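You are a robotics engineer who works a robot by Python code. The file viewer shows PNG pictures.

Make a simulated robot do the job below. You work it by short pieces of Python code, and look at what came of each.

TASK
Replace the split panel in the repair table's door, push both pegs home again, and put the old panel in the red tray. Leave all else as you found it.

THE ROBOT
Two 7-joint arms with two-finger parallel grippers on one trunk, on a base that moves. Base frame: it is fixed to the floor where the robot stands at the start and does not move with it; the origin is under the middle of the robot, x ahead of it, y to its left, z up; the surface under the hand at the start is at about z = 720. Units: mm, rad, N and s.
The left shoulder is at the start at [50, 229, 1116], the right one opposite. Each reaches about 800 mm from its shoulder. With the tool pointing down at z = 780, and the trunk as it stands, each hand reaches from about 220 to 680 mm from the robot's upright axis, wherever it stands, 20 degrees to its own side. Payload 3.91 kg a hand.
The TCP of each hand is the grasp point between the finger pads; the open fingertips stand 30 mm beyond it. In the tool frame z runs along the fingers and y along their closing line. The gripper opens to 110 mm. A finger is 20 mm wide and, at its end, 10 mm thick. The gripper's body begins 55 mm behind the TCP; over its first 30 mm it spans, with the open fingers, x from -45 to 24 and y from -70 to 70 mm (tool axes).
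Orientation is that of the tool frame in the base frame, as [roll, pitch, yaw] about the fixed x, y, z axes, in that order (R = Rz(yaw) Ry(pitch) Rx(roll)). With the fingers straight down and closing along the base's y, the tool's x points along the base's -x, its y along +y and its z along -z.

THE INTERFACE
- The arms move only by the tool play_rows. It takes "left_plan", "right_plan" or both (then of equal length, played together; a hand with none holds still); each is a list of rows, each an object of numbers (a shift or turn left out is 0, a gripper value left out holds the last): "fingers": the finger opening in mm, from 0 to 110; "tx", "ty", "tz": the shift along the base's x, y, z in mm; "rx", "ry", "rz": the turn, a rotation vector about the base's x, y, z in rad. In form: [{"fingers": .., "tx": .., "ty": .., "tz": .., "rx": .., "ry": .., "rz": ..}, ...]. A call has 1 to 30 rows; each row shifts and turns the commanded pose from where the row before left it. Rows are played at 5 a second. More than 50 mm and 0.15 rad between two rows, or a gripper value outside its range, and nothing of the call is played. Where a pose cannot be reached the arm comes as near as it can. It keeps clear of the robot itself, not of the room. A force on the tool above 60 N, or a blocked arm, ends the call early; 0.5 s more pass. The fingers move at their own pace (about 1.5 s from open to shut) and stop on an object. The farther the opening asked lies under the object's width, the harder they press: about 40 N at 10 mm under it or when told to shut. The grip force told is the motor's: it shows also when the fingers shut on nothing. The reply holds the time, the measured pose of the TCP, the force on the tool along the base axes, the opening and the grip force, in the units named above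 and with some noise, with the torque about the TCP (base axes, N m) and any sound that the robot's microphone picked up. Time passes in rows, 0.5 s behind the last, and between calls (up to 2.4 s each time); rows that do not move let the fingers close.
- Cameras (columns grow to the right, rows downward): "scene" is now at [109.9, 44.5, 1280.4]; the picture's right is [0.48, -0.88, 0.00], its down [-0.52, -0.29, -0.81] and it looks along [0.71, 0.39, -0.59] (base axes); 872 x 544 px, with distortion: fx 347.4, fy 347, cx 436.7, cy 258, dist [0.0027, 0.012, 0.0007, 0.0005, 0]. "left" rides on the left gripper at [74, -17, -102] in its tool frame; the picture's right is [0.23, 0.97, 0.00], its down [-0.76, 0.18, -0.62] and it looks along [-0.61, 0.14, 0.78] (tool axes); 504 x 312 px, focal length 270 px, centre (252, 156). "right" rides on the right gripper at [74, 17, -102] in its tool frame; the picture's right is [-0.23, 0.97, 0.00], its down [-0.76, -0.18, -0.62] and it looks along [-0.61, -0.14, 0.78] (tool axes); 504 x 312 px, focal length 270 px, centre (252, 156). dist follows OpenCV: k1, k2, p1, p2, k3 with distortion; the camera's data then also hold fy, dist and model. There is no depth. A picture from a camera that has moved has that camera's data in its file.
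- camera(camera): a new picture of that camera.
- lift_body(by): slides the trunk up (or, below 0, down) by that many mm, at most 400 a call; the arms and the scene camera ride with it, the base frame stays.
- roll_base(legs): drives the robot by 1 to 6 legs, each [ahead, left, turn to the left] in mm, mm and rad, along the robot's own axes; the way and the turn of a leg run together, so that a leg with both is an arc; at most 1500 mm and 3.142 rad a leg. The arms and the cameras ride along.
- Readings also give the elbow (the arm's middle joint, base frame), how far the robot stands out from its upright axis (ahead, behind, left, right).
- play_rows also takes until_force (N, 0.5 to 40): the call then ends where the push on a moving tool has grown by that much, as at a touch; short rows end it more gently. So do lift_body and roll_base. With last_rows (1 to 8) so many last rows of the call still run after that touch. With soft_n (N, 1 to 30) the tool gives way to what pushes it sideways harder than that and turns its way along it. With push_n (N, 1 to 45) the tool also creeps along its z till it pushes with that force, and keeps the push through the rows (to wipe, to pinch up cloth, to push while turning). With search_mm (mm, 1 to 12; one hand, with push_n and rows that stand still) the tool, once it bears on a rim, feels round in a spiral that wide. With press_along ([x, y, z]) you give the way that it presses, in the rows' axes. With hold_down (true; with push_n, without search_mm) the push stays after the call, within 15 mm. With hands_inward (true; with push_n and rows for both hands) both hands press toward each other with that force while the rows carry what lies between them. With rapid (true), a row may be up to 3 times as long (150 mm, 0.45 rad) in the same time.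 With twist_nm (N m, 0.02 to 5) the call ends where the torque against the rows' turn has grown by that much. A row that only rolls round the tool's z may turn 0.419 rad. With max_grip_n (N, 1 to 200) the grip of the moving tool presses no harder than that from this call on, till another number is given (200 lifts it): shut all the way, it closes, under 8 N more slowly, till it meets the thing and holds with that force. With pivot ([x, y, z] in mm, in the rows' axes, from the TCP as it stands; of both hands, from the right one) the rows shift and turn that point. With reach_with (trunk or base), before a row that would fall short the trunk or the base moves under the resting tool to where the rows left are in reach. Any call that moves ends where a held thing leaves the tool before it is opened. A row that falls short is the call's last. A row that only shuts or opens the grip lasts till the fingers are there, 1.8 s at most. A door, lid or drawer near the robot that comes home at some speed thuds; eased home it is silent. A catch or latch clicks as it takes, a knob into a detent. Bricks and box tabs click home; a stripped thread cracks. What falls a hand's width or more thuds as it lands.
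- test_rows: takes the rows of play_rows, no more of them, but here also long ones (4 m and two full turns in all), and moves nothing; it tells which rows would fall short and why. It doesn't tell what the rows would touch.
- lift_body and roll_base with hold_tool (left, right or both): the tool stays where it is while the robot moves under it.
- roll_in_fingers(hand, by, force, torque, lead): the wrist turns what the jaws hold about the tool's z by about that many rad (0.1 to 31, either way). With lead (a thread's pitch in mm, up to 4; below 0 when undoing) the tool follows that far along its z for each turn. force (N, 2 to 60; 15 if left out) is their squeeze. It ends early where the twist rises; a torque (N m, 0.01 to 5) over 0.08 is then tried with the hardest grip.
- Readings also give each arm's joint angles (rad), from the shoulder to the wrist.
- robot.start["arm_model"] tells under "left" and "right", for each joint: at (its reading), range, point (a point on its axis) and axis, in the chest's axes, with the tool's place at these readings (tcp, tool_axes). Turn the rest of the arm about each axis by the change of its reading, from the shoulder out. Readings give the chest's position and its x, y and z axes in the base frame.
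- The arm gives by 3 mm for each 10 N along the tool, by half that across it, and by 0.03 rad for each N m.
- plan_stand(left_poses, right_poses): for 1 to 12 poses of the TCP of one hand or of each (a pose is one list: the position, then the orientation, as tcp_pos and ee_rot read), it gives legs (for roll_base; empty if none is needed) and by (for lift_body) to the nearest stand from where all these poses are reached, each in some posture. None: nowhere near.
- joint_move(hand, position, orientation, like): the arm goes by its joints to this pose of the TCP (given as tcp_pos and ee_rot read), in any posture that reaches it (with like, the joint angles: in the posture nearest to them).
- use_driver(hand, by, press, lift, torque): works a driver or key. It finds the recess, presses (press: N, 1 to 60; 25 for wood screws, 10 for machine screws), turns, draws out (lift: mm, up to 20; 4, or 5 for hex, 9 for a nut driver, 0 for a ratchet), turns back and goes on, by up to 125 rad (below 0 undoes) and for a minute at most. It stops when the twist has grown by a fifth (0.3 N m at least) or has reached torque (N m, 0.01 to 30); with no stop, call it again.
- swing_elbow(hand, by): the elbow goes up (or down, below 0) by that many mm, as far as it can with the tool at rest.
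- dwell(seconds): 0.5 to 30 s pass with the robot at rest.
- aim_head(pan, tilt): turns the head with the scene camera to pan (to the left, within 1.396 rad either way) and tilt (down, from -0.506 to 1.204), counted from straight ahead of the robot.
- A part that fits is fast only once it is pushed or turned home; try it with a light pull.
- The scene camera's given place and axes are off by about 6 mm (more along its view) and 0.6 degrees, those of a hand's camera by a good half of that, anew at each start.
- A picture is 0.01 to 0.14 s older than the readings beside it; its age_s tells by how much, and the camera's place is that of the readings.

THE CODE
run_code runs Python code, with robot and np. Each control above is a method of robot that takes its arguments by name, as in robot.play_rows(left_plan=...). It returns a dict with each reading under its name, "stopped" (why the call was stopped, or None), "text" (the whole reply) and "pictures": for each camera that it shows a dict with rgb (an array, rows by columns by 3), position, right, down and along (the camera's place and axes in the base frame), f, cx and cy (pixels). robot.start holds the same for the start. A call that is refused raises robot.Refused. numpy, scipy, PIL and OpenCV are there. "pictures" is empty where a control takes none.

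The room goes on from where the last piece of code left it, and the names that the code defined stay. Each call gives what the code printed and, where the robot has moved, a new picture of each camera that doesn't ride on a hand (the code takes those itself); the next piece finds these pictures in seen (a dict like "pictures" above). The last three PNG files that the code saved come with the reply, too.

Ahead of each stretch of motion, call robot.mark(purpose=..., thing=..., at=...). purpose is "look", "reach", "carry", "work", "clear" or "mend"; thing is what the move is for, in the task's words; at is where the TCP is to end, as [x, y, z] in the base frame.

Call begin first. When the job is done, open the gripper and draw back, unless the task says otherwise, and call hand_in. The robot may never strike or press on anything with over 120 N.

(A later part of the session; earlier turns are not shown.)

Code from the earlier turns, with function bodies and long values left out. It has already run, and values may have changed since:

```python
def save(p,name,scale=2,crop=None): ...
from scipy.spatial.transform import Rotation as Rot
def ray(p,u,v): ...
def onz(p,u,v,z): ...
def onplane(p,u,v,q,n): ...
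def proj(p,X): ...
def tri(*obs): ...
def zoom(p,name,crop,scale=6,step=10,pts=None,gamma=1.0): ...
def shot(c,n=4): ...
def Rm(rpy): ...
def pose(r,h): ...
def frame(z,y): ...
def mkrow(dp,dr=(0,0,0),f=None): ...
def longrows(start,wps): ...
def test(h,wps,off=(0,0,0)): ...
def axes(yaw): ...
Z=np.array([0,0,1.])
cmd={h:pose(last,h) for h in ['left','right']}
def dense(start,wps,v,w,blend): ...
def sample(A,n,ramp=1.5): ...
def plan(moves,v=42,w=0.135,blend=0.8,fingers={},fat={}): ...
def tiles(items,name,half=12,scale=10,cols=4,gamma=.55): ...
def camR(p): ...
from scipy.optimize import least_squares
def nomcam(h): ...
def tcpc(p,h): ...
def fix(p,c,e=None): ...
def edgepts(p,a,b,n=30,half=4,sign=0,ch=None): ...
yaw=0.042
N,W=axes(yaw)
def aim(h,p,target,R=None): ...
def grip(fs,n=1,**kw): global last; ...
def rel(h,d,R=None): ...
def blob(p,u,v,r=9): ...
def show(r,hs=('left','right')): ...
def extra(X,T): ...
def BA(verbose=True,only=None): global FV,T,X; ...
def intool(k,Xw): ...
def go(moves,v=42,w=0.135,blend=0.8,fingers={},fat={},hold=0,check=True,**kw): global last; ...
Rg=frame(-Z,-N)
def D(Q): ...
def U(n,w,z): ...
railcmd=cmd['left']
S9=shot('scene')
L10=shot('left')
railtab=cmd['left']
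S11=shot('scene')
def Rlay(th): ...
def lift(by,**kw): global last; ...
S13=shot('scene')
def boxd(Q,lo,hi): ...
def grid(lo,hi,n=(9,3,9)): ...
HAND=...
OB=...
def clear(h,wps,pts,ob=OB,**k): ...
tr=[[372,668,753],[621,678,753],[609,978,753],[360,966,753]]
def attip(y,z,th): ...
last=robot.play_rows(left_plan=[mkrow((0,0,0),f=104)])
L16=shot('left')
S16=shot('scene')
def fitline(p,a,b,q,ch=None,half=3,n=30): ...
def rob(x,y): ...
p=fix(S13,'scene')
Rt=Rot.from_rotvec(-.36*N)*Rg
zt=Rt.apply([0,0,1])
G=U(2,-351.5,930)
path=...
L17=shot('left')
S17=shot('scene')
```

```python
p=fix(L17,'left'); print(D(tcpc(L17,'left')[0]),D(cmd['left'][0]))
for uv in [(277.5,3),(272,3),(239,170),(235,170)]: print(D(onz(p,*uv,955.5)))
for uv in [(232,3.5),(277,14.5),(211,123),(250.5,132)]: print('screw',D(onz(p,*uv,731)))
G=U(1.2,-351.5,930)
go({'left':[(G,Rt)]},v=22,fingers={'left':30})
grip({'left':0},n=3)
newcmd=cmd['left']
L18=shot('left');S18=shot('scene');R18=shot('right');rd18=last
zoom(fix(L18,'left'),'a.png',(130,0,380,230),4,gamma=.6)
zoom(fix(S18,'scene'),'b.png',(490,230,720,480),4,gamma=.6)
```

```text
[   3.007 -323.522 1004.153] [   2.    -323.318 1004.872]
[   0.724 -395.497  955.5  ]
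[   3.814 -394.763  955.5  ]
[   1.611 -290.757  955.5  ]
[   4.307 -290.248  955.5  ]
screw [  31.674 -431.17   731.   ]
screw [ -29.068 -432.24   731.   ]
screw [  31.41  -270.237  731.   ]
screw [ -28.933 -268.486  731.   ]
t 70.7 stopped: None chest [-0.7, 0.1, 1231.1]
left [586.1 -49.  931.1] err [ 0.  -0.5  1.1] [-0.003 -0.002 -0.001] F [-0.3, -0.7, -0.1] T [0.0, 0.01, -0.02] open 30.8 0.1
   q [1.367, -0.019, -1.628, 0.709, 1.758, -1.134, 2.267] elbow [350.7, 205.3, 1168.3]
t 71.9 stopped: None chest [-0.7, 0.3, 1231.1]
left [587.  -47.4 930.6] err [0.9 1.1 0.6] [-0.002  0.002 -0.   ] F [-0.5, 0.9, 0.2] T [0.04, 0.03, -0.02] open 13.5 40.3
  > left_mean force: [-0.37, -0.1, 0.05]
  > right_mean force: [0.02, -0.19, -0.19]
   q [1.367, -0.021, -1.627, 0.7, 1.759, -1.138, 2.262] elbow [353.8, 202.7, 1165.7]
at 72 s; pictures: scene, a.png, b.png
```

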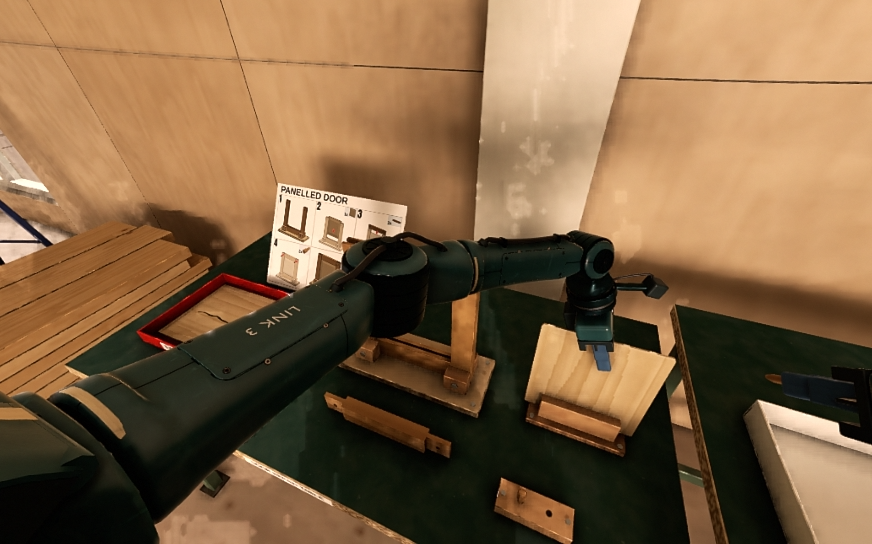

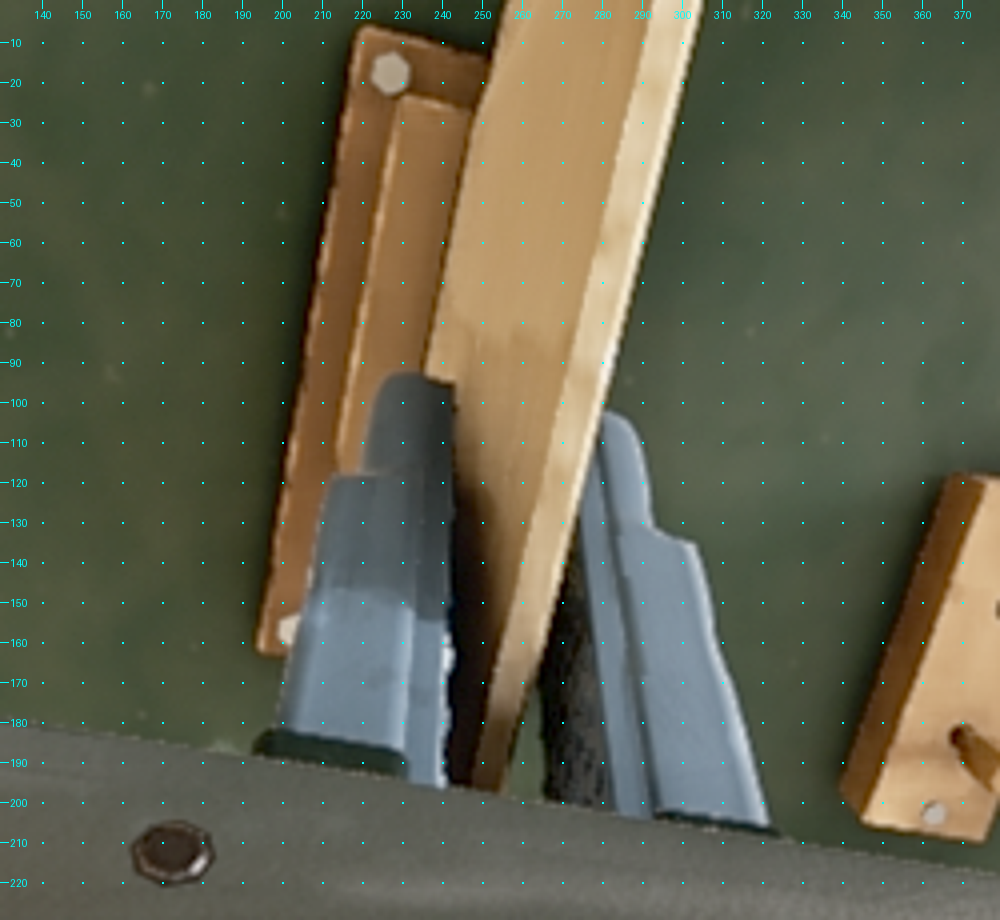

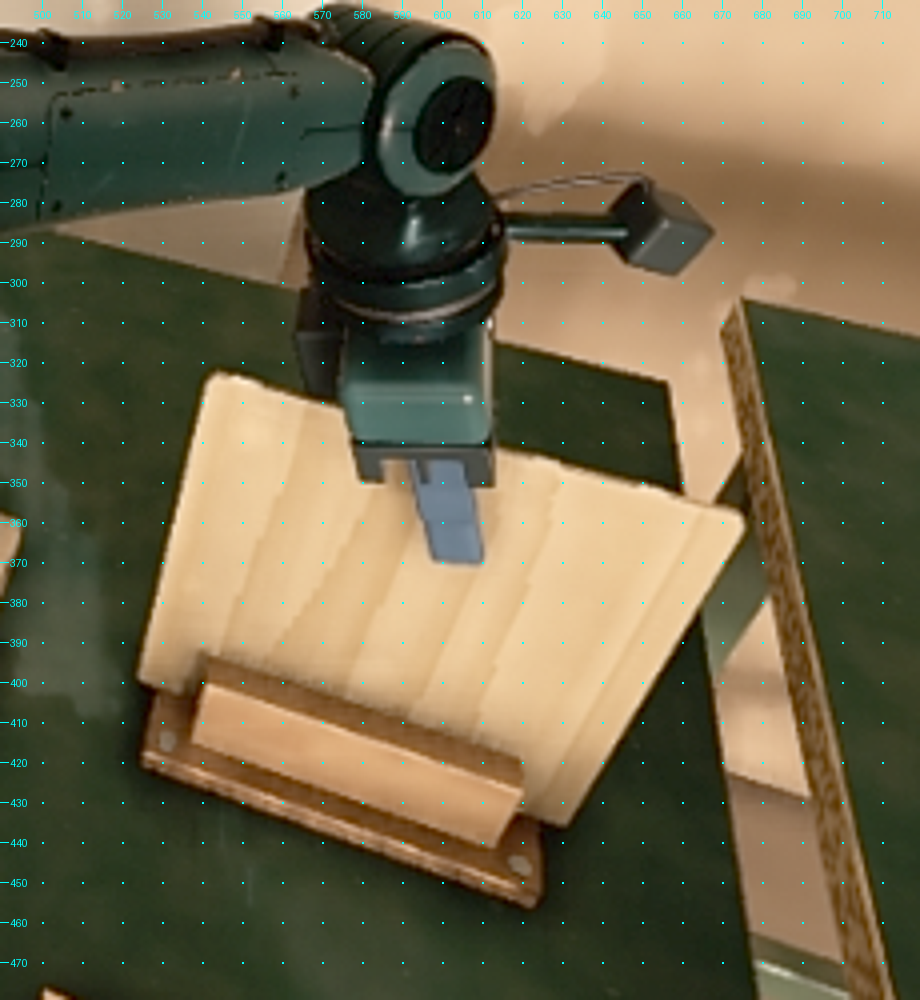

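```python
NP=Rt.inv().apply(np.array([a*N+b*W+c*Z for a,b,c in grid([-7,-101,-201],[7,101,26],(2,21,12))]))
path=[(U(1.2,-351.5,1030),Rt,25),(U(1,-275,1195),Rt),(U(.4,-255,1268),Rt),(U(.4,-40,1266),Rt),(U(.4,0,1251),Rt,25)]
ob=dict(OB);ob.pop('new');ob['rackF']=([-25,-415,720],[-7,-288,775])
print(clear('left',path,NP,ob))
assert min(clear('left',path,NP,{k:OB[k] for k in ['stileL','stileR']})[0].values())>10
robot.mark(purpose='carry',thing='new panel',at=list(U(.4,0,977)))
go({'left':path},hold=2)
L19=shot('left');S19=shot('scene',8);rd19=last
zoom(fix(L19,'left'),'a.png',(160,0,330,200),5,gamma=.6)
zoom(fix(S19,'scene'),'b.png',(320,100,500,300),6,gamma=.6,pts=[U(0,a,b) for a in (-101,101) for b in (1050,1276)]+[X['holeL'],X['holeR']])
```

```text
({'stileL': 14.0, 'stileR': 14.0, 'sheet': 121.2, 'rackF': 1.2}, 729)
t 76.2 stopped: None chest [0.3, 0.4, 1231.3]
left [ 571.3  304.6 1253.1] err [0.8 2.  2.1] [-0.004 -0.002 -0.001] F [-0.2, -0.8, -2.7] T [0.01, -0.01, -0.01] open 13.5 39.8
  > left_mean force: [0.26, 0.58, -3.11]
  > right_mean force: [-0.38, -0.03, -0.3]
   q [1.888, 0.661, -1.452, 0.838, 1.918, -1.864, 1.929] elbow [292.0, 403.6, 1314.1]
at 76 s; pictures: scene, a.png, b.png
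```

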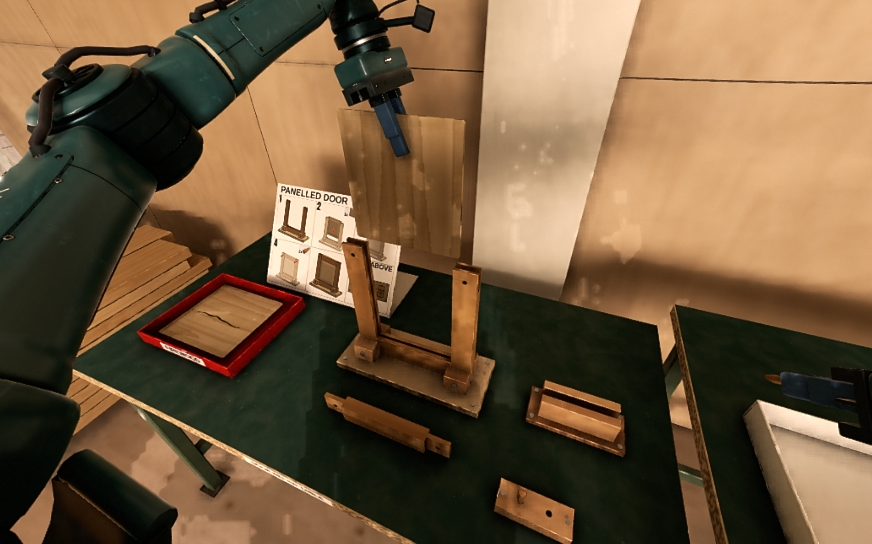

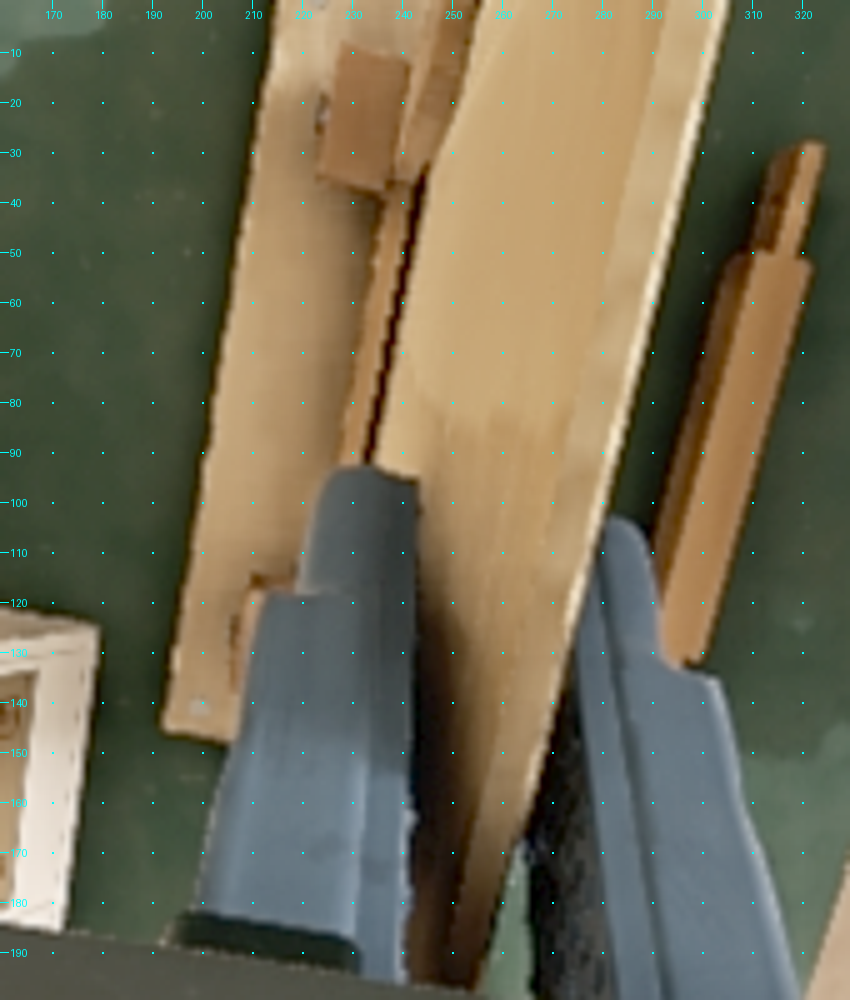

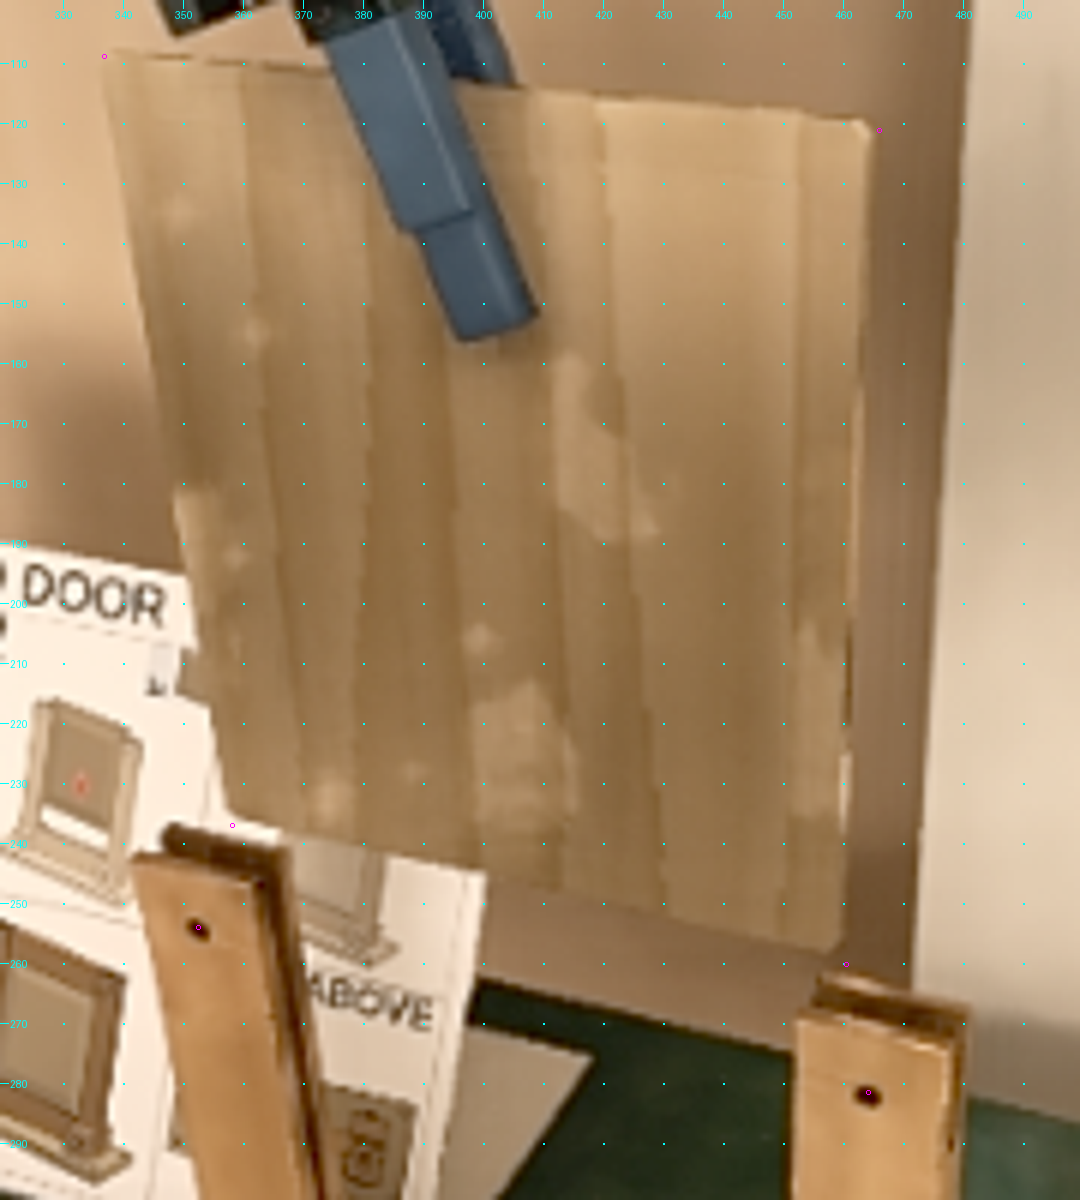

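```python
def anchored(p,obs):
    # turn the camera a little so that known points fall on their pixels
    def mk(e):
        q=dict(p);q['right'],q['down'],q['along']=(camR(p)@Rot.from_rotvec(e).as_matrix()).T;return q
    s=least_squares(lambda e:np.r_[np.ravel([proj(mk(e),Xw)-uv for Xw,uv in obs]),e*[20,20,300]],np.zeros(3));return mk(s.x)
def anch(Sx):
    p=fix(Sx,'scene');return anchored(p,[(X[n],blob(p,*proj(p,X[n]),4)) for n in ['holeL','holeR']])
for nm,Sx in [('old',S13),('new',S19)]:
    p=anch(Sx)
    for w,z0,z1 in [(101,1062,1105),(101,1130,1265),(-101,1065,1265)]:
        Q=fitline(p,proj(p,U(0,w,z0)),proj(p,U(0,w,z1)),U(0,0,0),half=2.5,ch=[-.55,0,1]);print(nm,w,z0,rob(Q[:,2]-(z0+z1)/2,Q[:,1]))
    Q=fitline(p,proj(p,U(0,80,1051)),proj(p,U(0,20,1051)),U(0,0,0),half=3);print(' bottom',rob(Q[:,1]-50,Q[:,2]))
    Q=fitline(p,proj(p,U(0,-20,1276)),proj(p,U(0,-90,1276)),U(0,0,0),half=3);print(' top',rob(Q[:,1]+50,Q[:,2]))
p=fix(L19,'left');print(D(tcpc(L19,'left')[0]),(tcpc(L19,'left')[1]*Rt.inv()).as_rotvec())
for nm,a,b,z in [('panel bottom/bevel',(244.5,38),(235,88),1065),('rail back edge',(236,42),(227.5,88),790),('board back',(211,25),(193,138),737),('panel top front',(304,5),(281,95),1278)]:
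    E=edgepts(p,a,b,half=2);Q=D([onz(p,u,v,z) for u,v in E]);print(nm,rob(Q[:,1],Q[:,0]))
zoom(p,'a.png',(215,0,275,100),11,gamma=.6,pts=[U(a,b,1037) for a in (12.5,5.5,.5) for b in (-135,-90,90,135)])
```

```text
old 101 1062 (array([ -0.001, 101.707]), np.float64(0.17691835716144289))
old 101 1130 (array([ -0.006, 101.284]), np.float64(0.22161349210736556))
old -101 1065 (array([  -0.01 , -100.376]), np.float64(1.0501259786014612))
 bottom (array([  -0.032, 1050.667]), np.float64(1.3255720177230763))
 top (array([   0.036, 1275.77 ]), np.float64(0.5795503721030631))
new 101 1062 (array([  0.01 , 102.481]), np.float64(0.2146585299667914))
new 101 1130 (array([  0.004, 102.479]), np.float64(0.12565576711139656))
new -101 1065 (array([  -0.002, -101.145]), np.float64(1.1182855541828234))
 bottom (array([  -0.01 , 1053.617]), np.float64(0.14319110703043628))
 top (array([  -0.004, 1278.606]), np.float64(0.08708609675458198))
[   1.968    0.825 1250.643] [-0.004 -0.001  0.001]
panel bottom/bevel (array([-0.001,  8.303]), np.float64(0.11015408790229642))
rail back edge (array([-0.016, 11.609]), np.float64(0.29254314802484355))
board back (array([-0.002, 70.25 ]), np.float64(0.18966242009740023))
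panel top front (array([-0.003,  0.16 ]), np.float64(0.020224083992069583))
at 76 s; pictures: a.png
```

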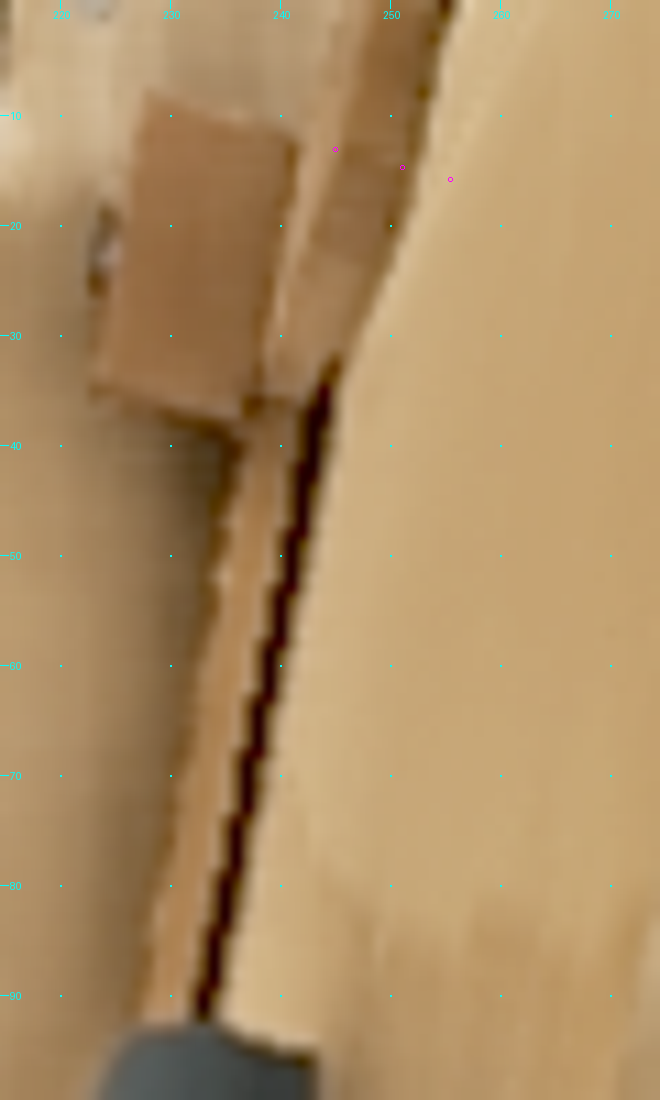

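```python
Rt2=Rot.from_rotvec(.004*N)*Rt
go({'left':[(U(-.2,-1.1,1241),Rt2),(U(-.2,-1.1,1160),Rt2)]},v=5,until_force=6,hold=2)
L20=shot('left');S20=shot('scene')
zoom(fix(L20,'left'),'a.png',(160,0,330,200),5,gamma=.6)
zoom(fix(S20,'scene'),'b.png',(320,130,500,330),5,gamma=.6)
```

```text
t 80.8 stopped: None chest [1.1, -1.1, 1230.2]
left [ 570.9  302.6 1161.3] err [0.9 1.1 1.3] [-0.006  0.002  0.001] F [-0.1, -1.3, -2.6] T [-0.18, -0.02, -0.01] open 13.5 40.2
  > left_mean force: [0.03, -1.72, -2.61]
  > right_mean force: [0.13, -0.12, 0.32]
   q [1.735, 0.773, -1.485, 1.047, 1.918, -1.679, 1.953] elbow [283.4, 431.6, 1268.1]
at 81 s; pictures: scene, a.png, b.png
```

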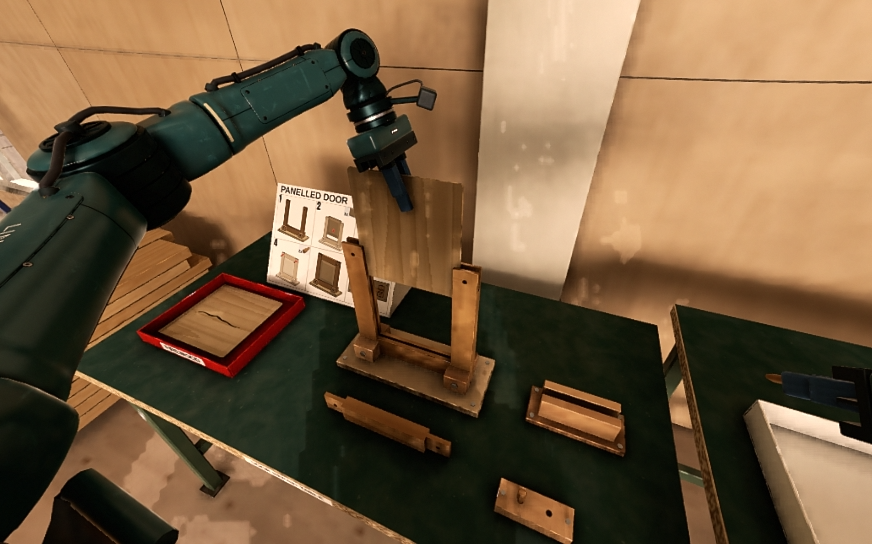

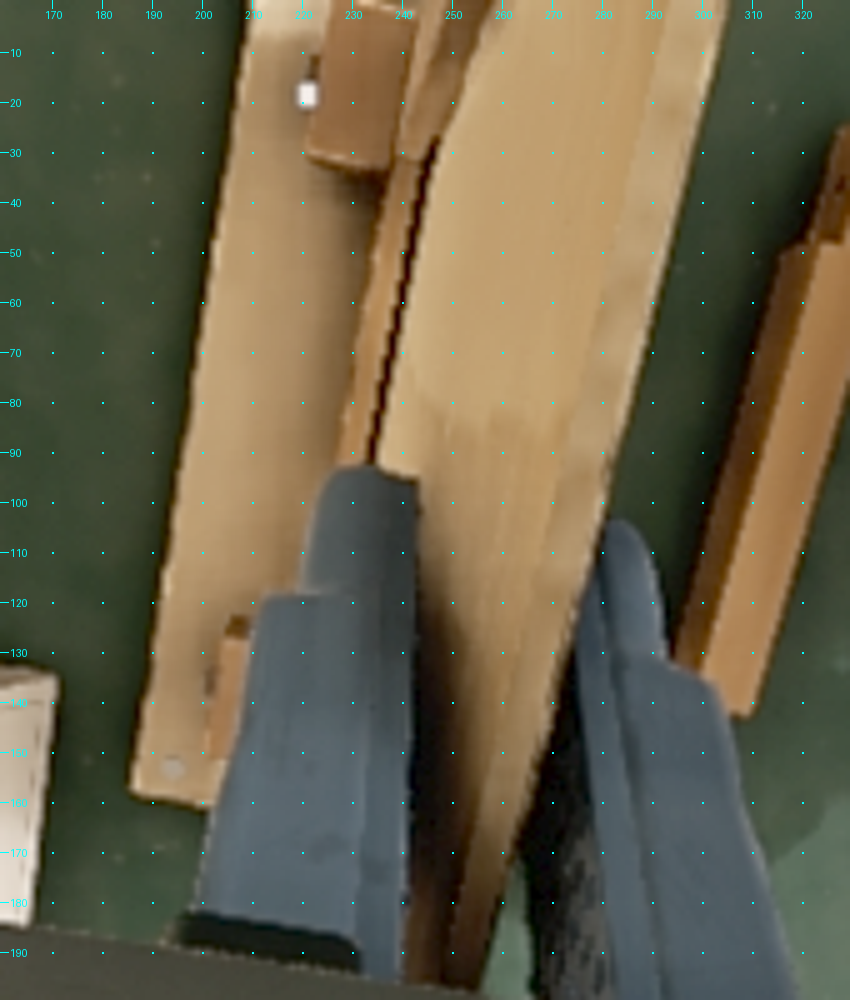

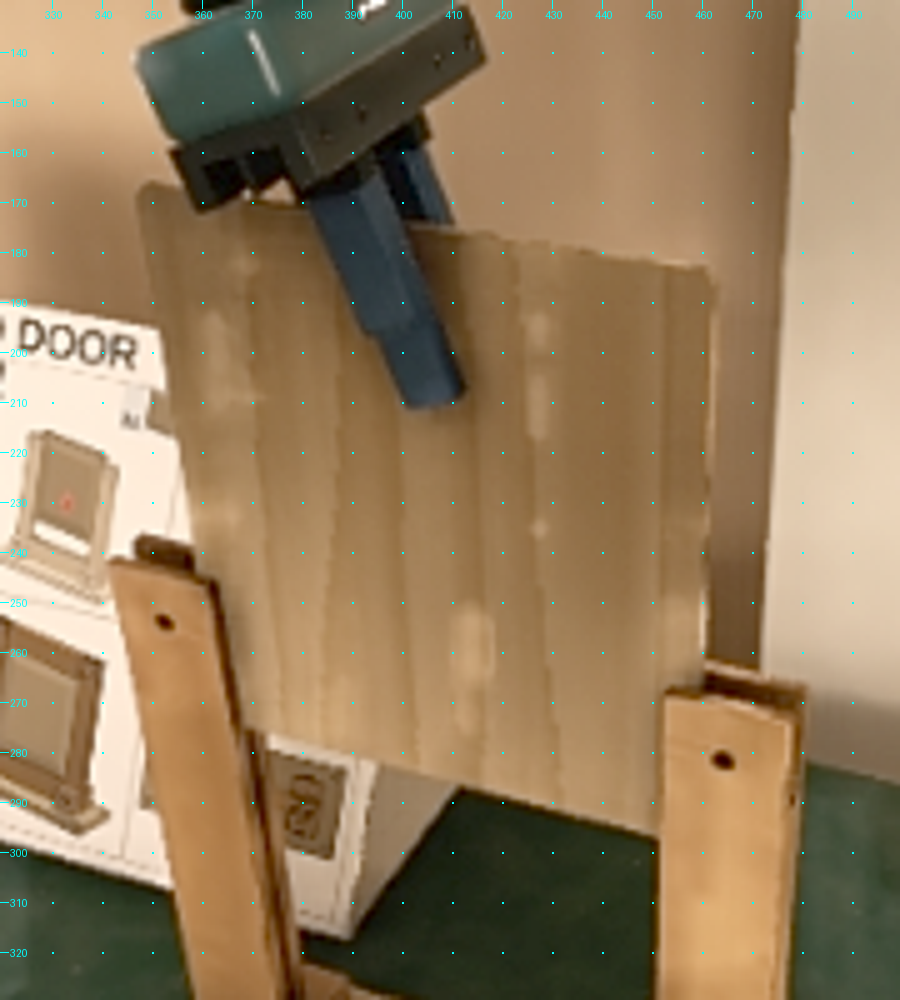

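```python
Rt2=Rot.from_rotvec(.001*N)*Rt
go({'left':[(U(-.2,-1.4,1140),Rt2),(U(-.1,-1.4,1002),Rt2)]},v=14)
if not last['stopped'] and np.linalg.norm(last['left_force'])<12:
    go({'left':[rel('left',-34*Z)]},v=3,until_force=7)
L21=shot('left');S21=shot('scene')
p=anch(S21)
Q=fitline(p,proj(p,U(0,-30,1002)),proj(p,U(0,-80,1002)),U(0,0,0),half=3);print(' top',rob(Q[:,1]+50,Q[:,2]))
p=anch(S11)
Q=fitline(p,proj(p,U(0,-30,1002)),proj(p,U(0,-80,1002)),U(0,0,0),half=3);print(' old top',rob(Q[:,1]+50,Q[:,2]))
zoom(fix(S21,'scene'),'b.png',(320,200,510,400),5,gamma=.6)
```

```text
t 83.8 stopped: None chest [-0.8, -0.5, 1230.5]
left [ 570.5  301.6 1003.5] err [0.4 0.4 1.5] [0.001 0.002 0.002] F [-0.6, -1.6, -2.7] T [0.0, 0.03, 0.08] open 13.5 40.0
   q [1.449, 0.81, -1.52, 1.117, 1.854, -1.384, 1.876] elbow [280.4, 434.5, 1204.3]
t 86.8 stopped: stopped in row 13 (left hand): the force on the tool changed by as much as was asked; the commanded pose now lies on the row's line, as far along as the tool got chest [0.3, -1.0, 1228.6]
left [570.6 302.2 976.3] err [0.5 1.  0. ] [-0.     0.001  0.002] F [-0.8, 0.0, -3.1] T [0.04, -0.03, 0.06] open 13.5 39.7
  > stopped in row 13 (left hand): the force on the tool changed by as much as was asked; the commanded pose now lies on the row's line, as far along as the tool got
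   q [1.428, 0.799, -1.569, 1.096, 1.878, -1.326, 1.847] elbow [279.9, 438.5, 1196.6]
 top (array([  -0.014, 1004.948]), np.float64(0.3096899682791032))
 old top (array([   0.017, 1004.456]), np.float64(0.3151531056128018))
at 87 s; pictures: scene, b.png
```

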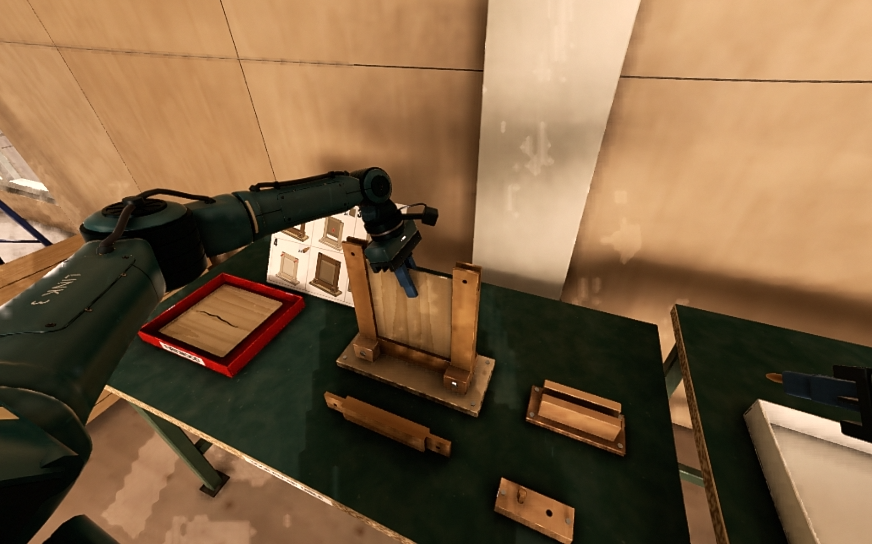

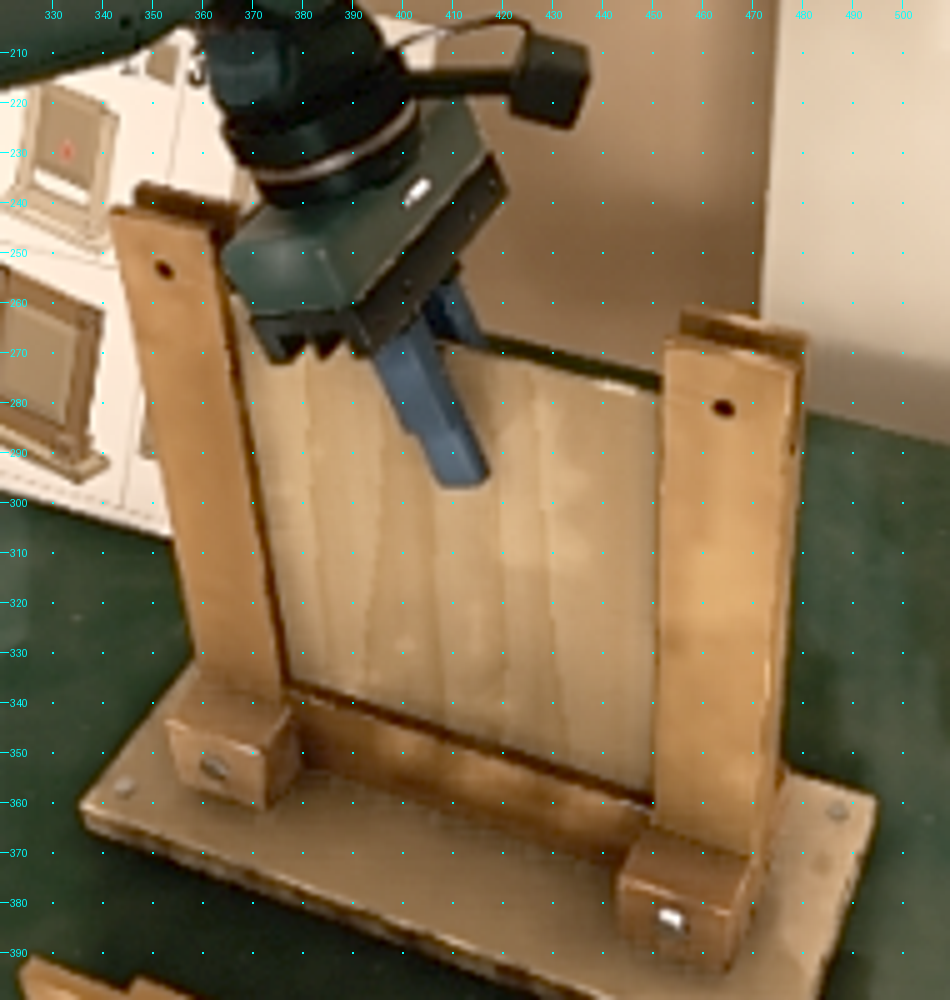

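```python
robot.mark(purpose='clear',thing='new panel',at=list(U(0,0,1070)))
grip({'left':44})
path=[(U(0,0,1075),Rot.from_rotvec(-.25*N)*Rg,30),(U(-140,-8,1065),Rg),(railtab[0]+50*Z,Rg)]
ob={k:OB[k] for k in ['stileL','stileR']};ob['panel']=([-7,-90,780],[7,90,1003])
FIN=np.r_[grid([-10,-38,-55],[10,-22,30],(2,2,6)),grid([-10,22,-55],[10,38,30],(2,2,6))]
print(clear('left',path,np.r_[HAND[:-24],FIN],ob))
assert clear('left',path,FIN,ob)[0]['panel']>8
robot.mark(purpose='reach',thing='top rail of the door',at=list(railtab[0]))
go({'left':path},hold=1)
L22=shot('left');S22=shot('scene')
p=fix(L22,'left');t=railtab[0]
zoom(p,'a.png',(130,0,380,230),4,gamma=.6,pts=[t+a*N+b*W+4.3*Z for a in(-12,12) for b in (-60,-30,0,30,60,89)])
print(D(tcpc(L22,'left')[0]),D(tcpc(L10,'left')[0]))
```

```text
t 87.5 stopped: None chest [0.1, -1.1, 1228.7]
left [570.7 302.1 976.5] err [0.6 0.9 0.2] [-0.     0.001  0.002] F [-0.2, -0.3, 1.0] T [0.01, 0.0, -0.02] open 43.5 0.1
  > left_mean force: [-0.41, 0.39, -0.36]
  > right_mean force: [0.25, -0.07, 0.15]
   q [1.428, 0.799, -1.567, 1.094, 1.878, -1.328, 1.845] elbow [279.9, 438.5, 1196.6]
({'stileL': 21.2, 'stileR': 54.3, 'panel': 11.3}, 783)
t 91.1 stopped: None chest [0.1, -1.1, 1228.3]
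left [411.2 285.8 807.9] err [ 0.5 -0.1 -1.1] [-0.006 -0.006  0.002] F [0.1, 0.0, -0.6] T [-0.03, -0.02, 0.0] open 43.5 0.2
   q [1.222, 0.953, -1.864, 1.705, 1.253, -1.031, 2.487] elbow [230.4, 468.1, 1156.3]
[-158.999  -10.053  806.034] [-159.691   -9.285  756.853]
at 91 s; pictures: scene, a.png
```

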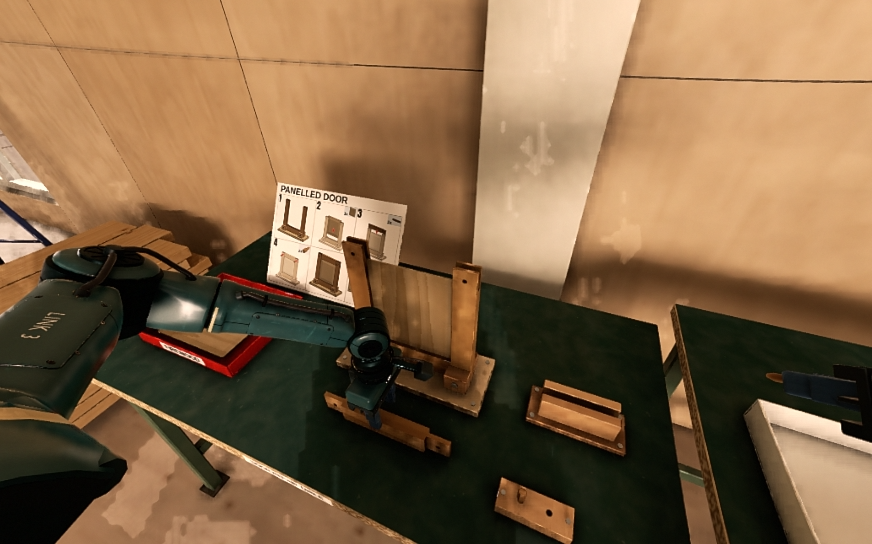

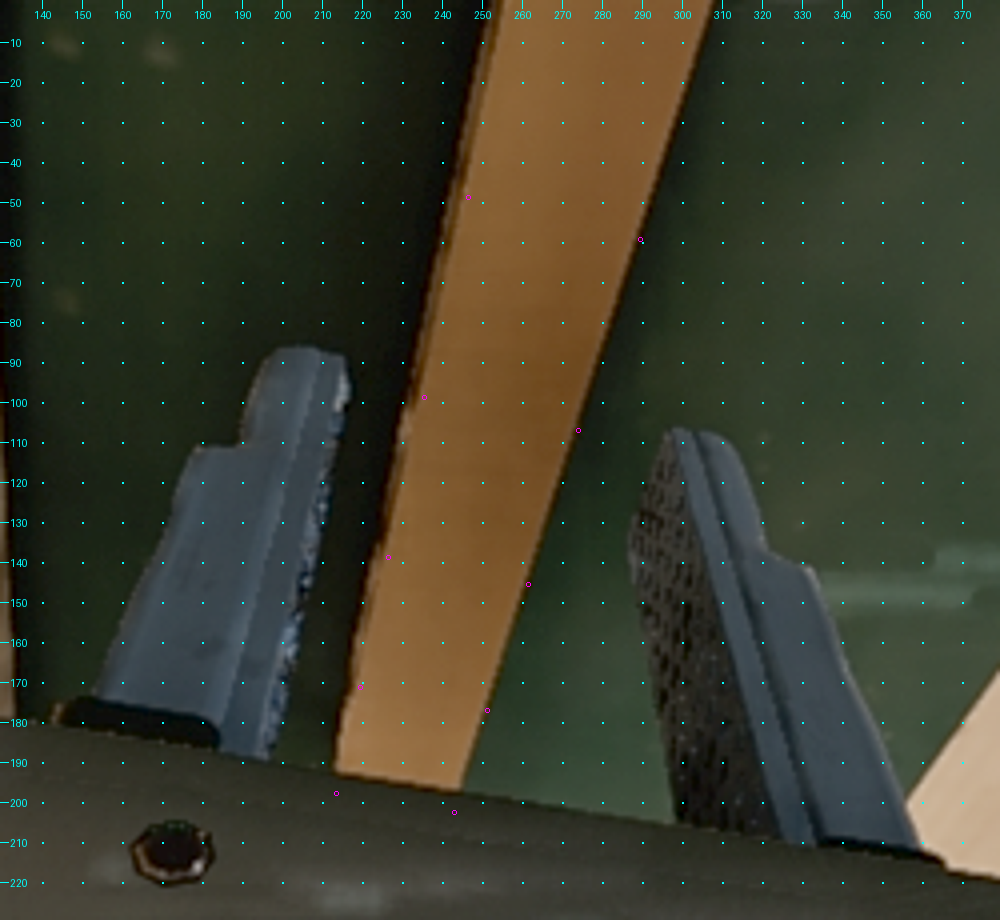

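```python
go({'left':[railtab]},v=20,fingers={'left':36})
grip({'left':0},n=2)
robot.mark(purpose='carry',thing='top rail of the door',at=list(railcmd[0]))
RAIL=grid([-135,-12,-5],[135,12,41],(28,2,3))
path=[(U(-155,-8,900),Rg),(U(-125,-3,1108),Rg),(U(-25,0,1106),Rg),(U(.3,0,1088),Rg,20)]
print(clear('left',path,RAIL,ob),clear('left',path,HAND,ob))
assert min(clear('left',path,RAIL,ob)[0].values())>8
go({'left':path},hold=1)
L23=shot('left');S23=shot('scene',8)
zoom(anch(S23),'a.png',(325,190,495,300),7,gamma=.6,pts=[U(-4,s*112.5,1015.5+55) for s in (-1,1)])
for nm,Sx,dz in [('out',S9,67),('in',S23,55)]:
    p=anch(Sx)
    for s in (1,-1): print(nm,D(onplane(p,*blob(p,*(proj(p,U(-4,s*112.5,1015.5+dz))-[.5,.5]),4),U(-4,0,0),N)))
    Q=fitline(p,proj(p,U(0,-134,998+dz)),proj(p,U(0,-134,1030+dz)),U(0,0,0),half=3);print('  right end',np.median(Q[:,1]))
    Q=fitline(p,proj(p,U(-4,134,998+dz)),proj(p,U(-4,134,1030+dz)),U(-4,0,0),half=3);print('  left end',np.median(Q[:,1]))
zoom(fix(L23,'left'),'b.png',(130,0,380,230),4,gamma=.6)
```

```text
t 92.2 stopped: None chest [0.1, -1.1, 1228.6]
left [411.4 286.5 758.2] err [ 0.7  0.6 -0.8] [ 0.002 -0.001  0.005] F [-0.6, -0.4, -0.4] T [0.02, 0.0, 0.04] open 35.5 0.1
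   q [1.145, 0.867, -1.908, 1.569, 1.229, -0.929, 2.482] elbow [243.5, 454.7, 1135.0]
t 93.2 stopped: None chest [0.1, -1.1, 1228.6]
left [411.3 286.6 758.2] err [ 0.6  0.7 -0.8] [ 0.003 -0.     0.005] F [-0.1, 0.3, -0.6] T [0.02, 0.01, 0.01] open 23.7 39.9
  > left_mean force: [0.18, 0.13, 0.01]
  > right_mean force: [0.11, -0.38, 0.2]
   q [1.145, 0.867, -1.908, 1.569, 1.229, -0.93, 2.482] elbow [243.5, 454.7, 1135.0]
({'stileL': 10.9, 'stileR': 10.9, 'panel': 45.1}, 718) ({'stileL': 79.0, 'stileR': 81.2, 'panel': 55.9}, 729)
t 96.5 stopped: None chest [0.5, -0.1, 1226.9]
left [ 570.2  303.1 1087.4] err [-0.2  0.5 -0.6] [ 0.003 -0.     0.005] F [1.0, -0.7, -1.3] T [0.01, 0.0, -0.01] open 23.7 40.3
   q [1.698, 0.723, -1.625, 1.189, 1.644, -1.635, 2.082] elbow [294.5, 419.2, 1256.2]
out [  -4.     111.917 1083.821]
out [  -4.    -112.02  1082.559]
  right end -135.97016862994988
  left end 133.3805670937395
in [  -4.     111.213 1072.675]
in [  -4.    -112.674 1072.062]
  right end -136.31690410914956
  left end 133.30794144471542
at 97 s; pictures: scene, a.png, b.png
```

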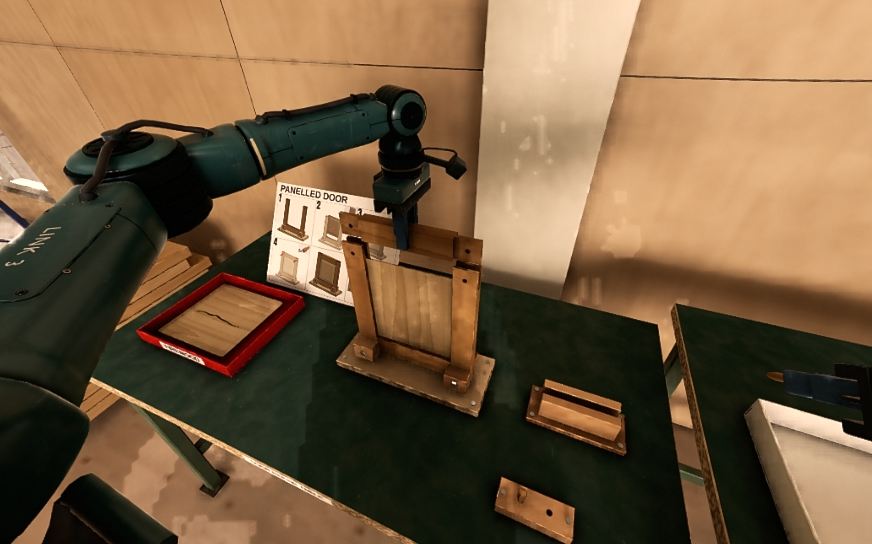

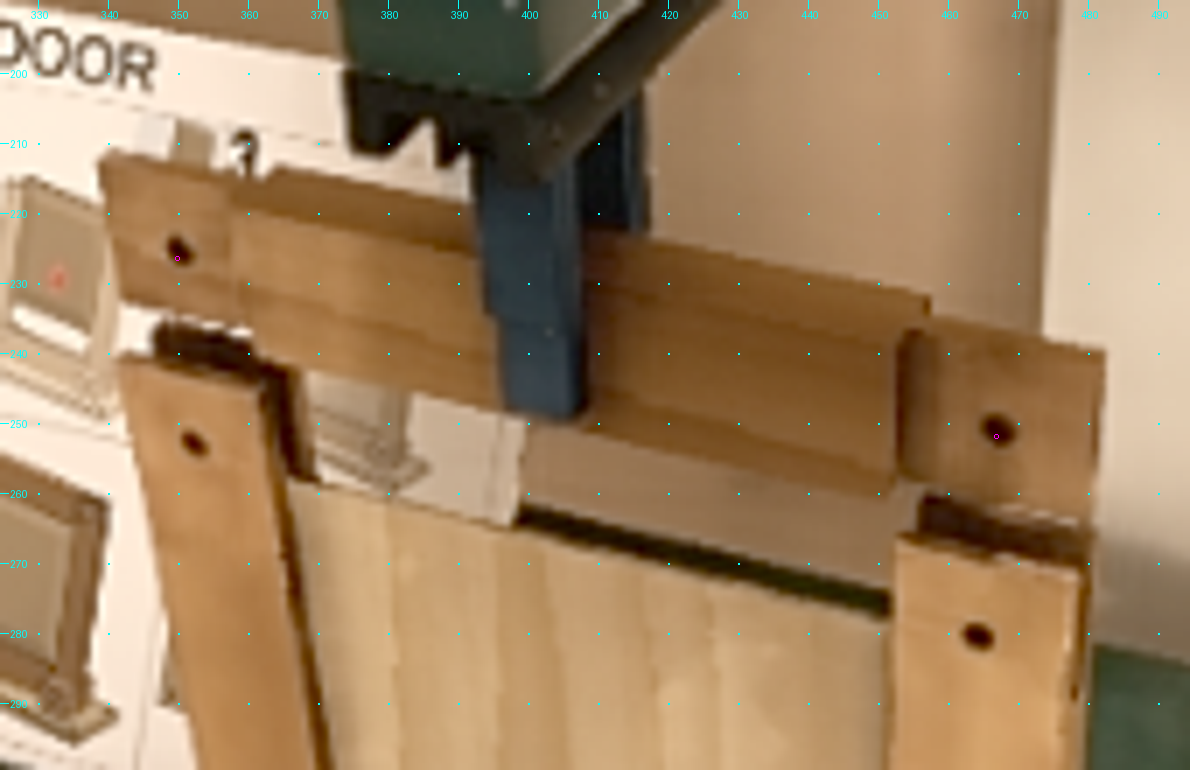

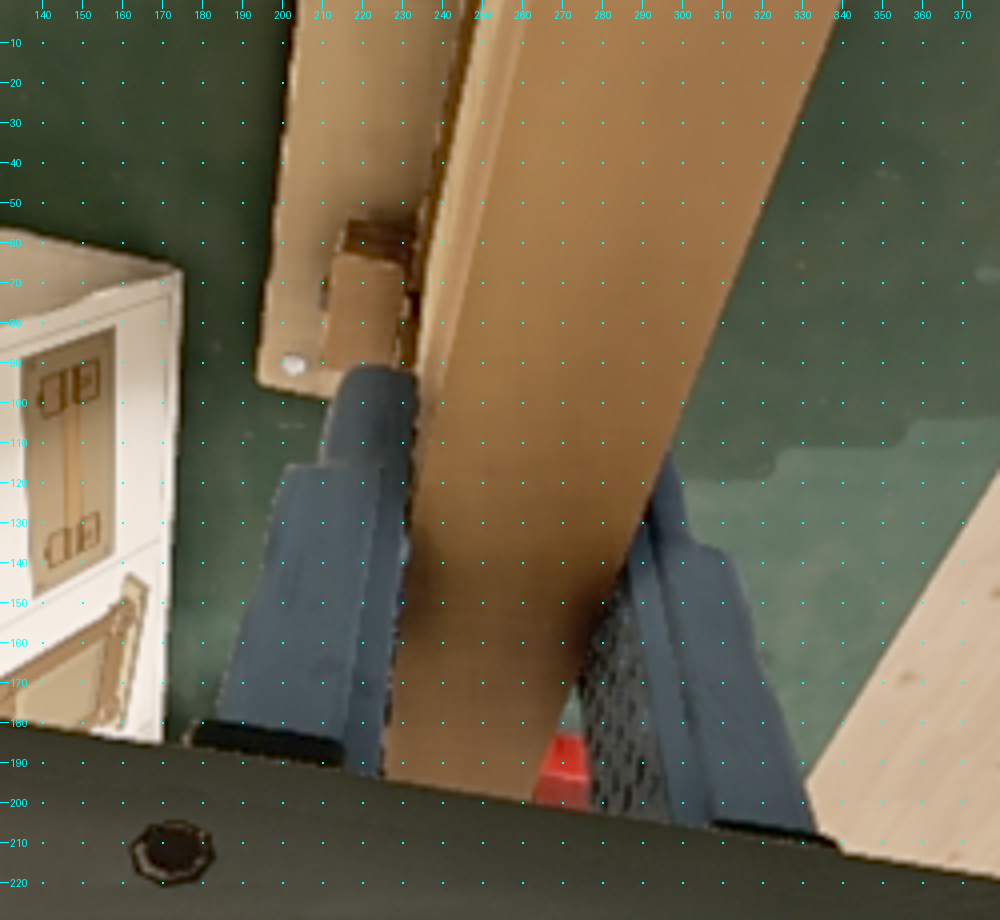

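```python
go({'left':[(U(.3,.4,1082),Rg),(U(.3,.4,1026),Rg)]},v=3.5,until_force=7)
L24=shot('left');S24=shot('scene',8)
zoom(fix(S24,'scene'),'a.png',(325,200,495,310),7,gamma=.6)
zoom(fix(L24,'left'),'b.png',(130,0,380,230),4,gamma=.6)
print(D(tcpc(L24,'left')[0]))
```

```text
t 101.0 stopped: stopped in row 20 (left hand): the force on the tool changed by as much as was asked; the commanded pose now lies on the row's line, as far along as the tool got chest [0.3, -0.6, 1229.2]
left [ 570.7  303.2 1031.1] err [0.3 0.2 0. ] [0.003 0.001 0.005] F [-3.8, -1.5, 1.0] T [-0.03, 0.06, -0.02] open 23.7 40.0
  > stopped in row 20 (left hand): the force on the tool changed by as much as was asked; the commanded pose now lies on the row's line, as far along as the tool got
   q [1.6, 0.73, -1.651, 1.199, 1.611, -1.524, 2.084] elbow [291.3, 423.0, 1232.6]
[   0.121   -0.782 1031.329]
at 101 s; pictures: scene, a.png, b.png
```

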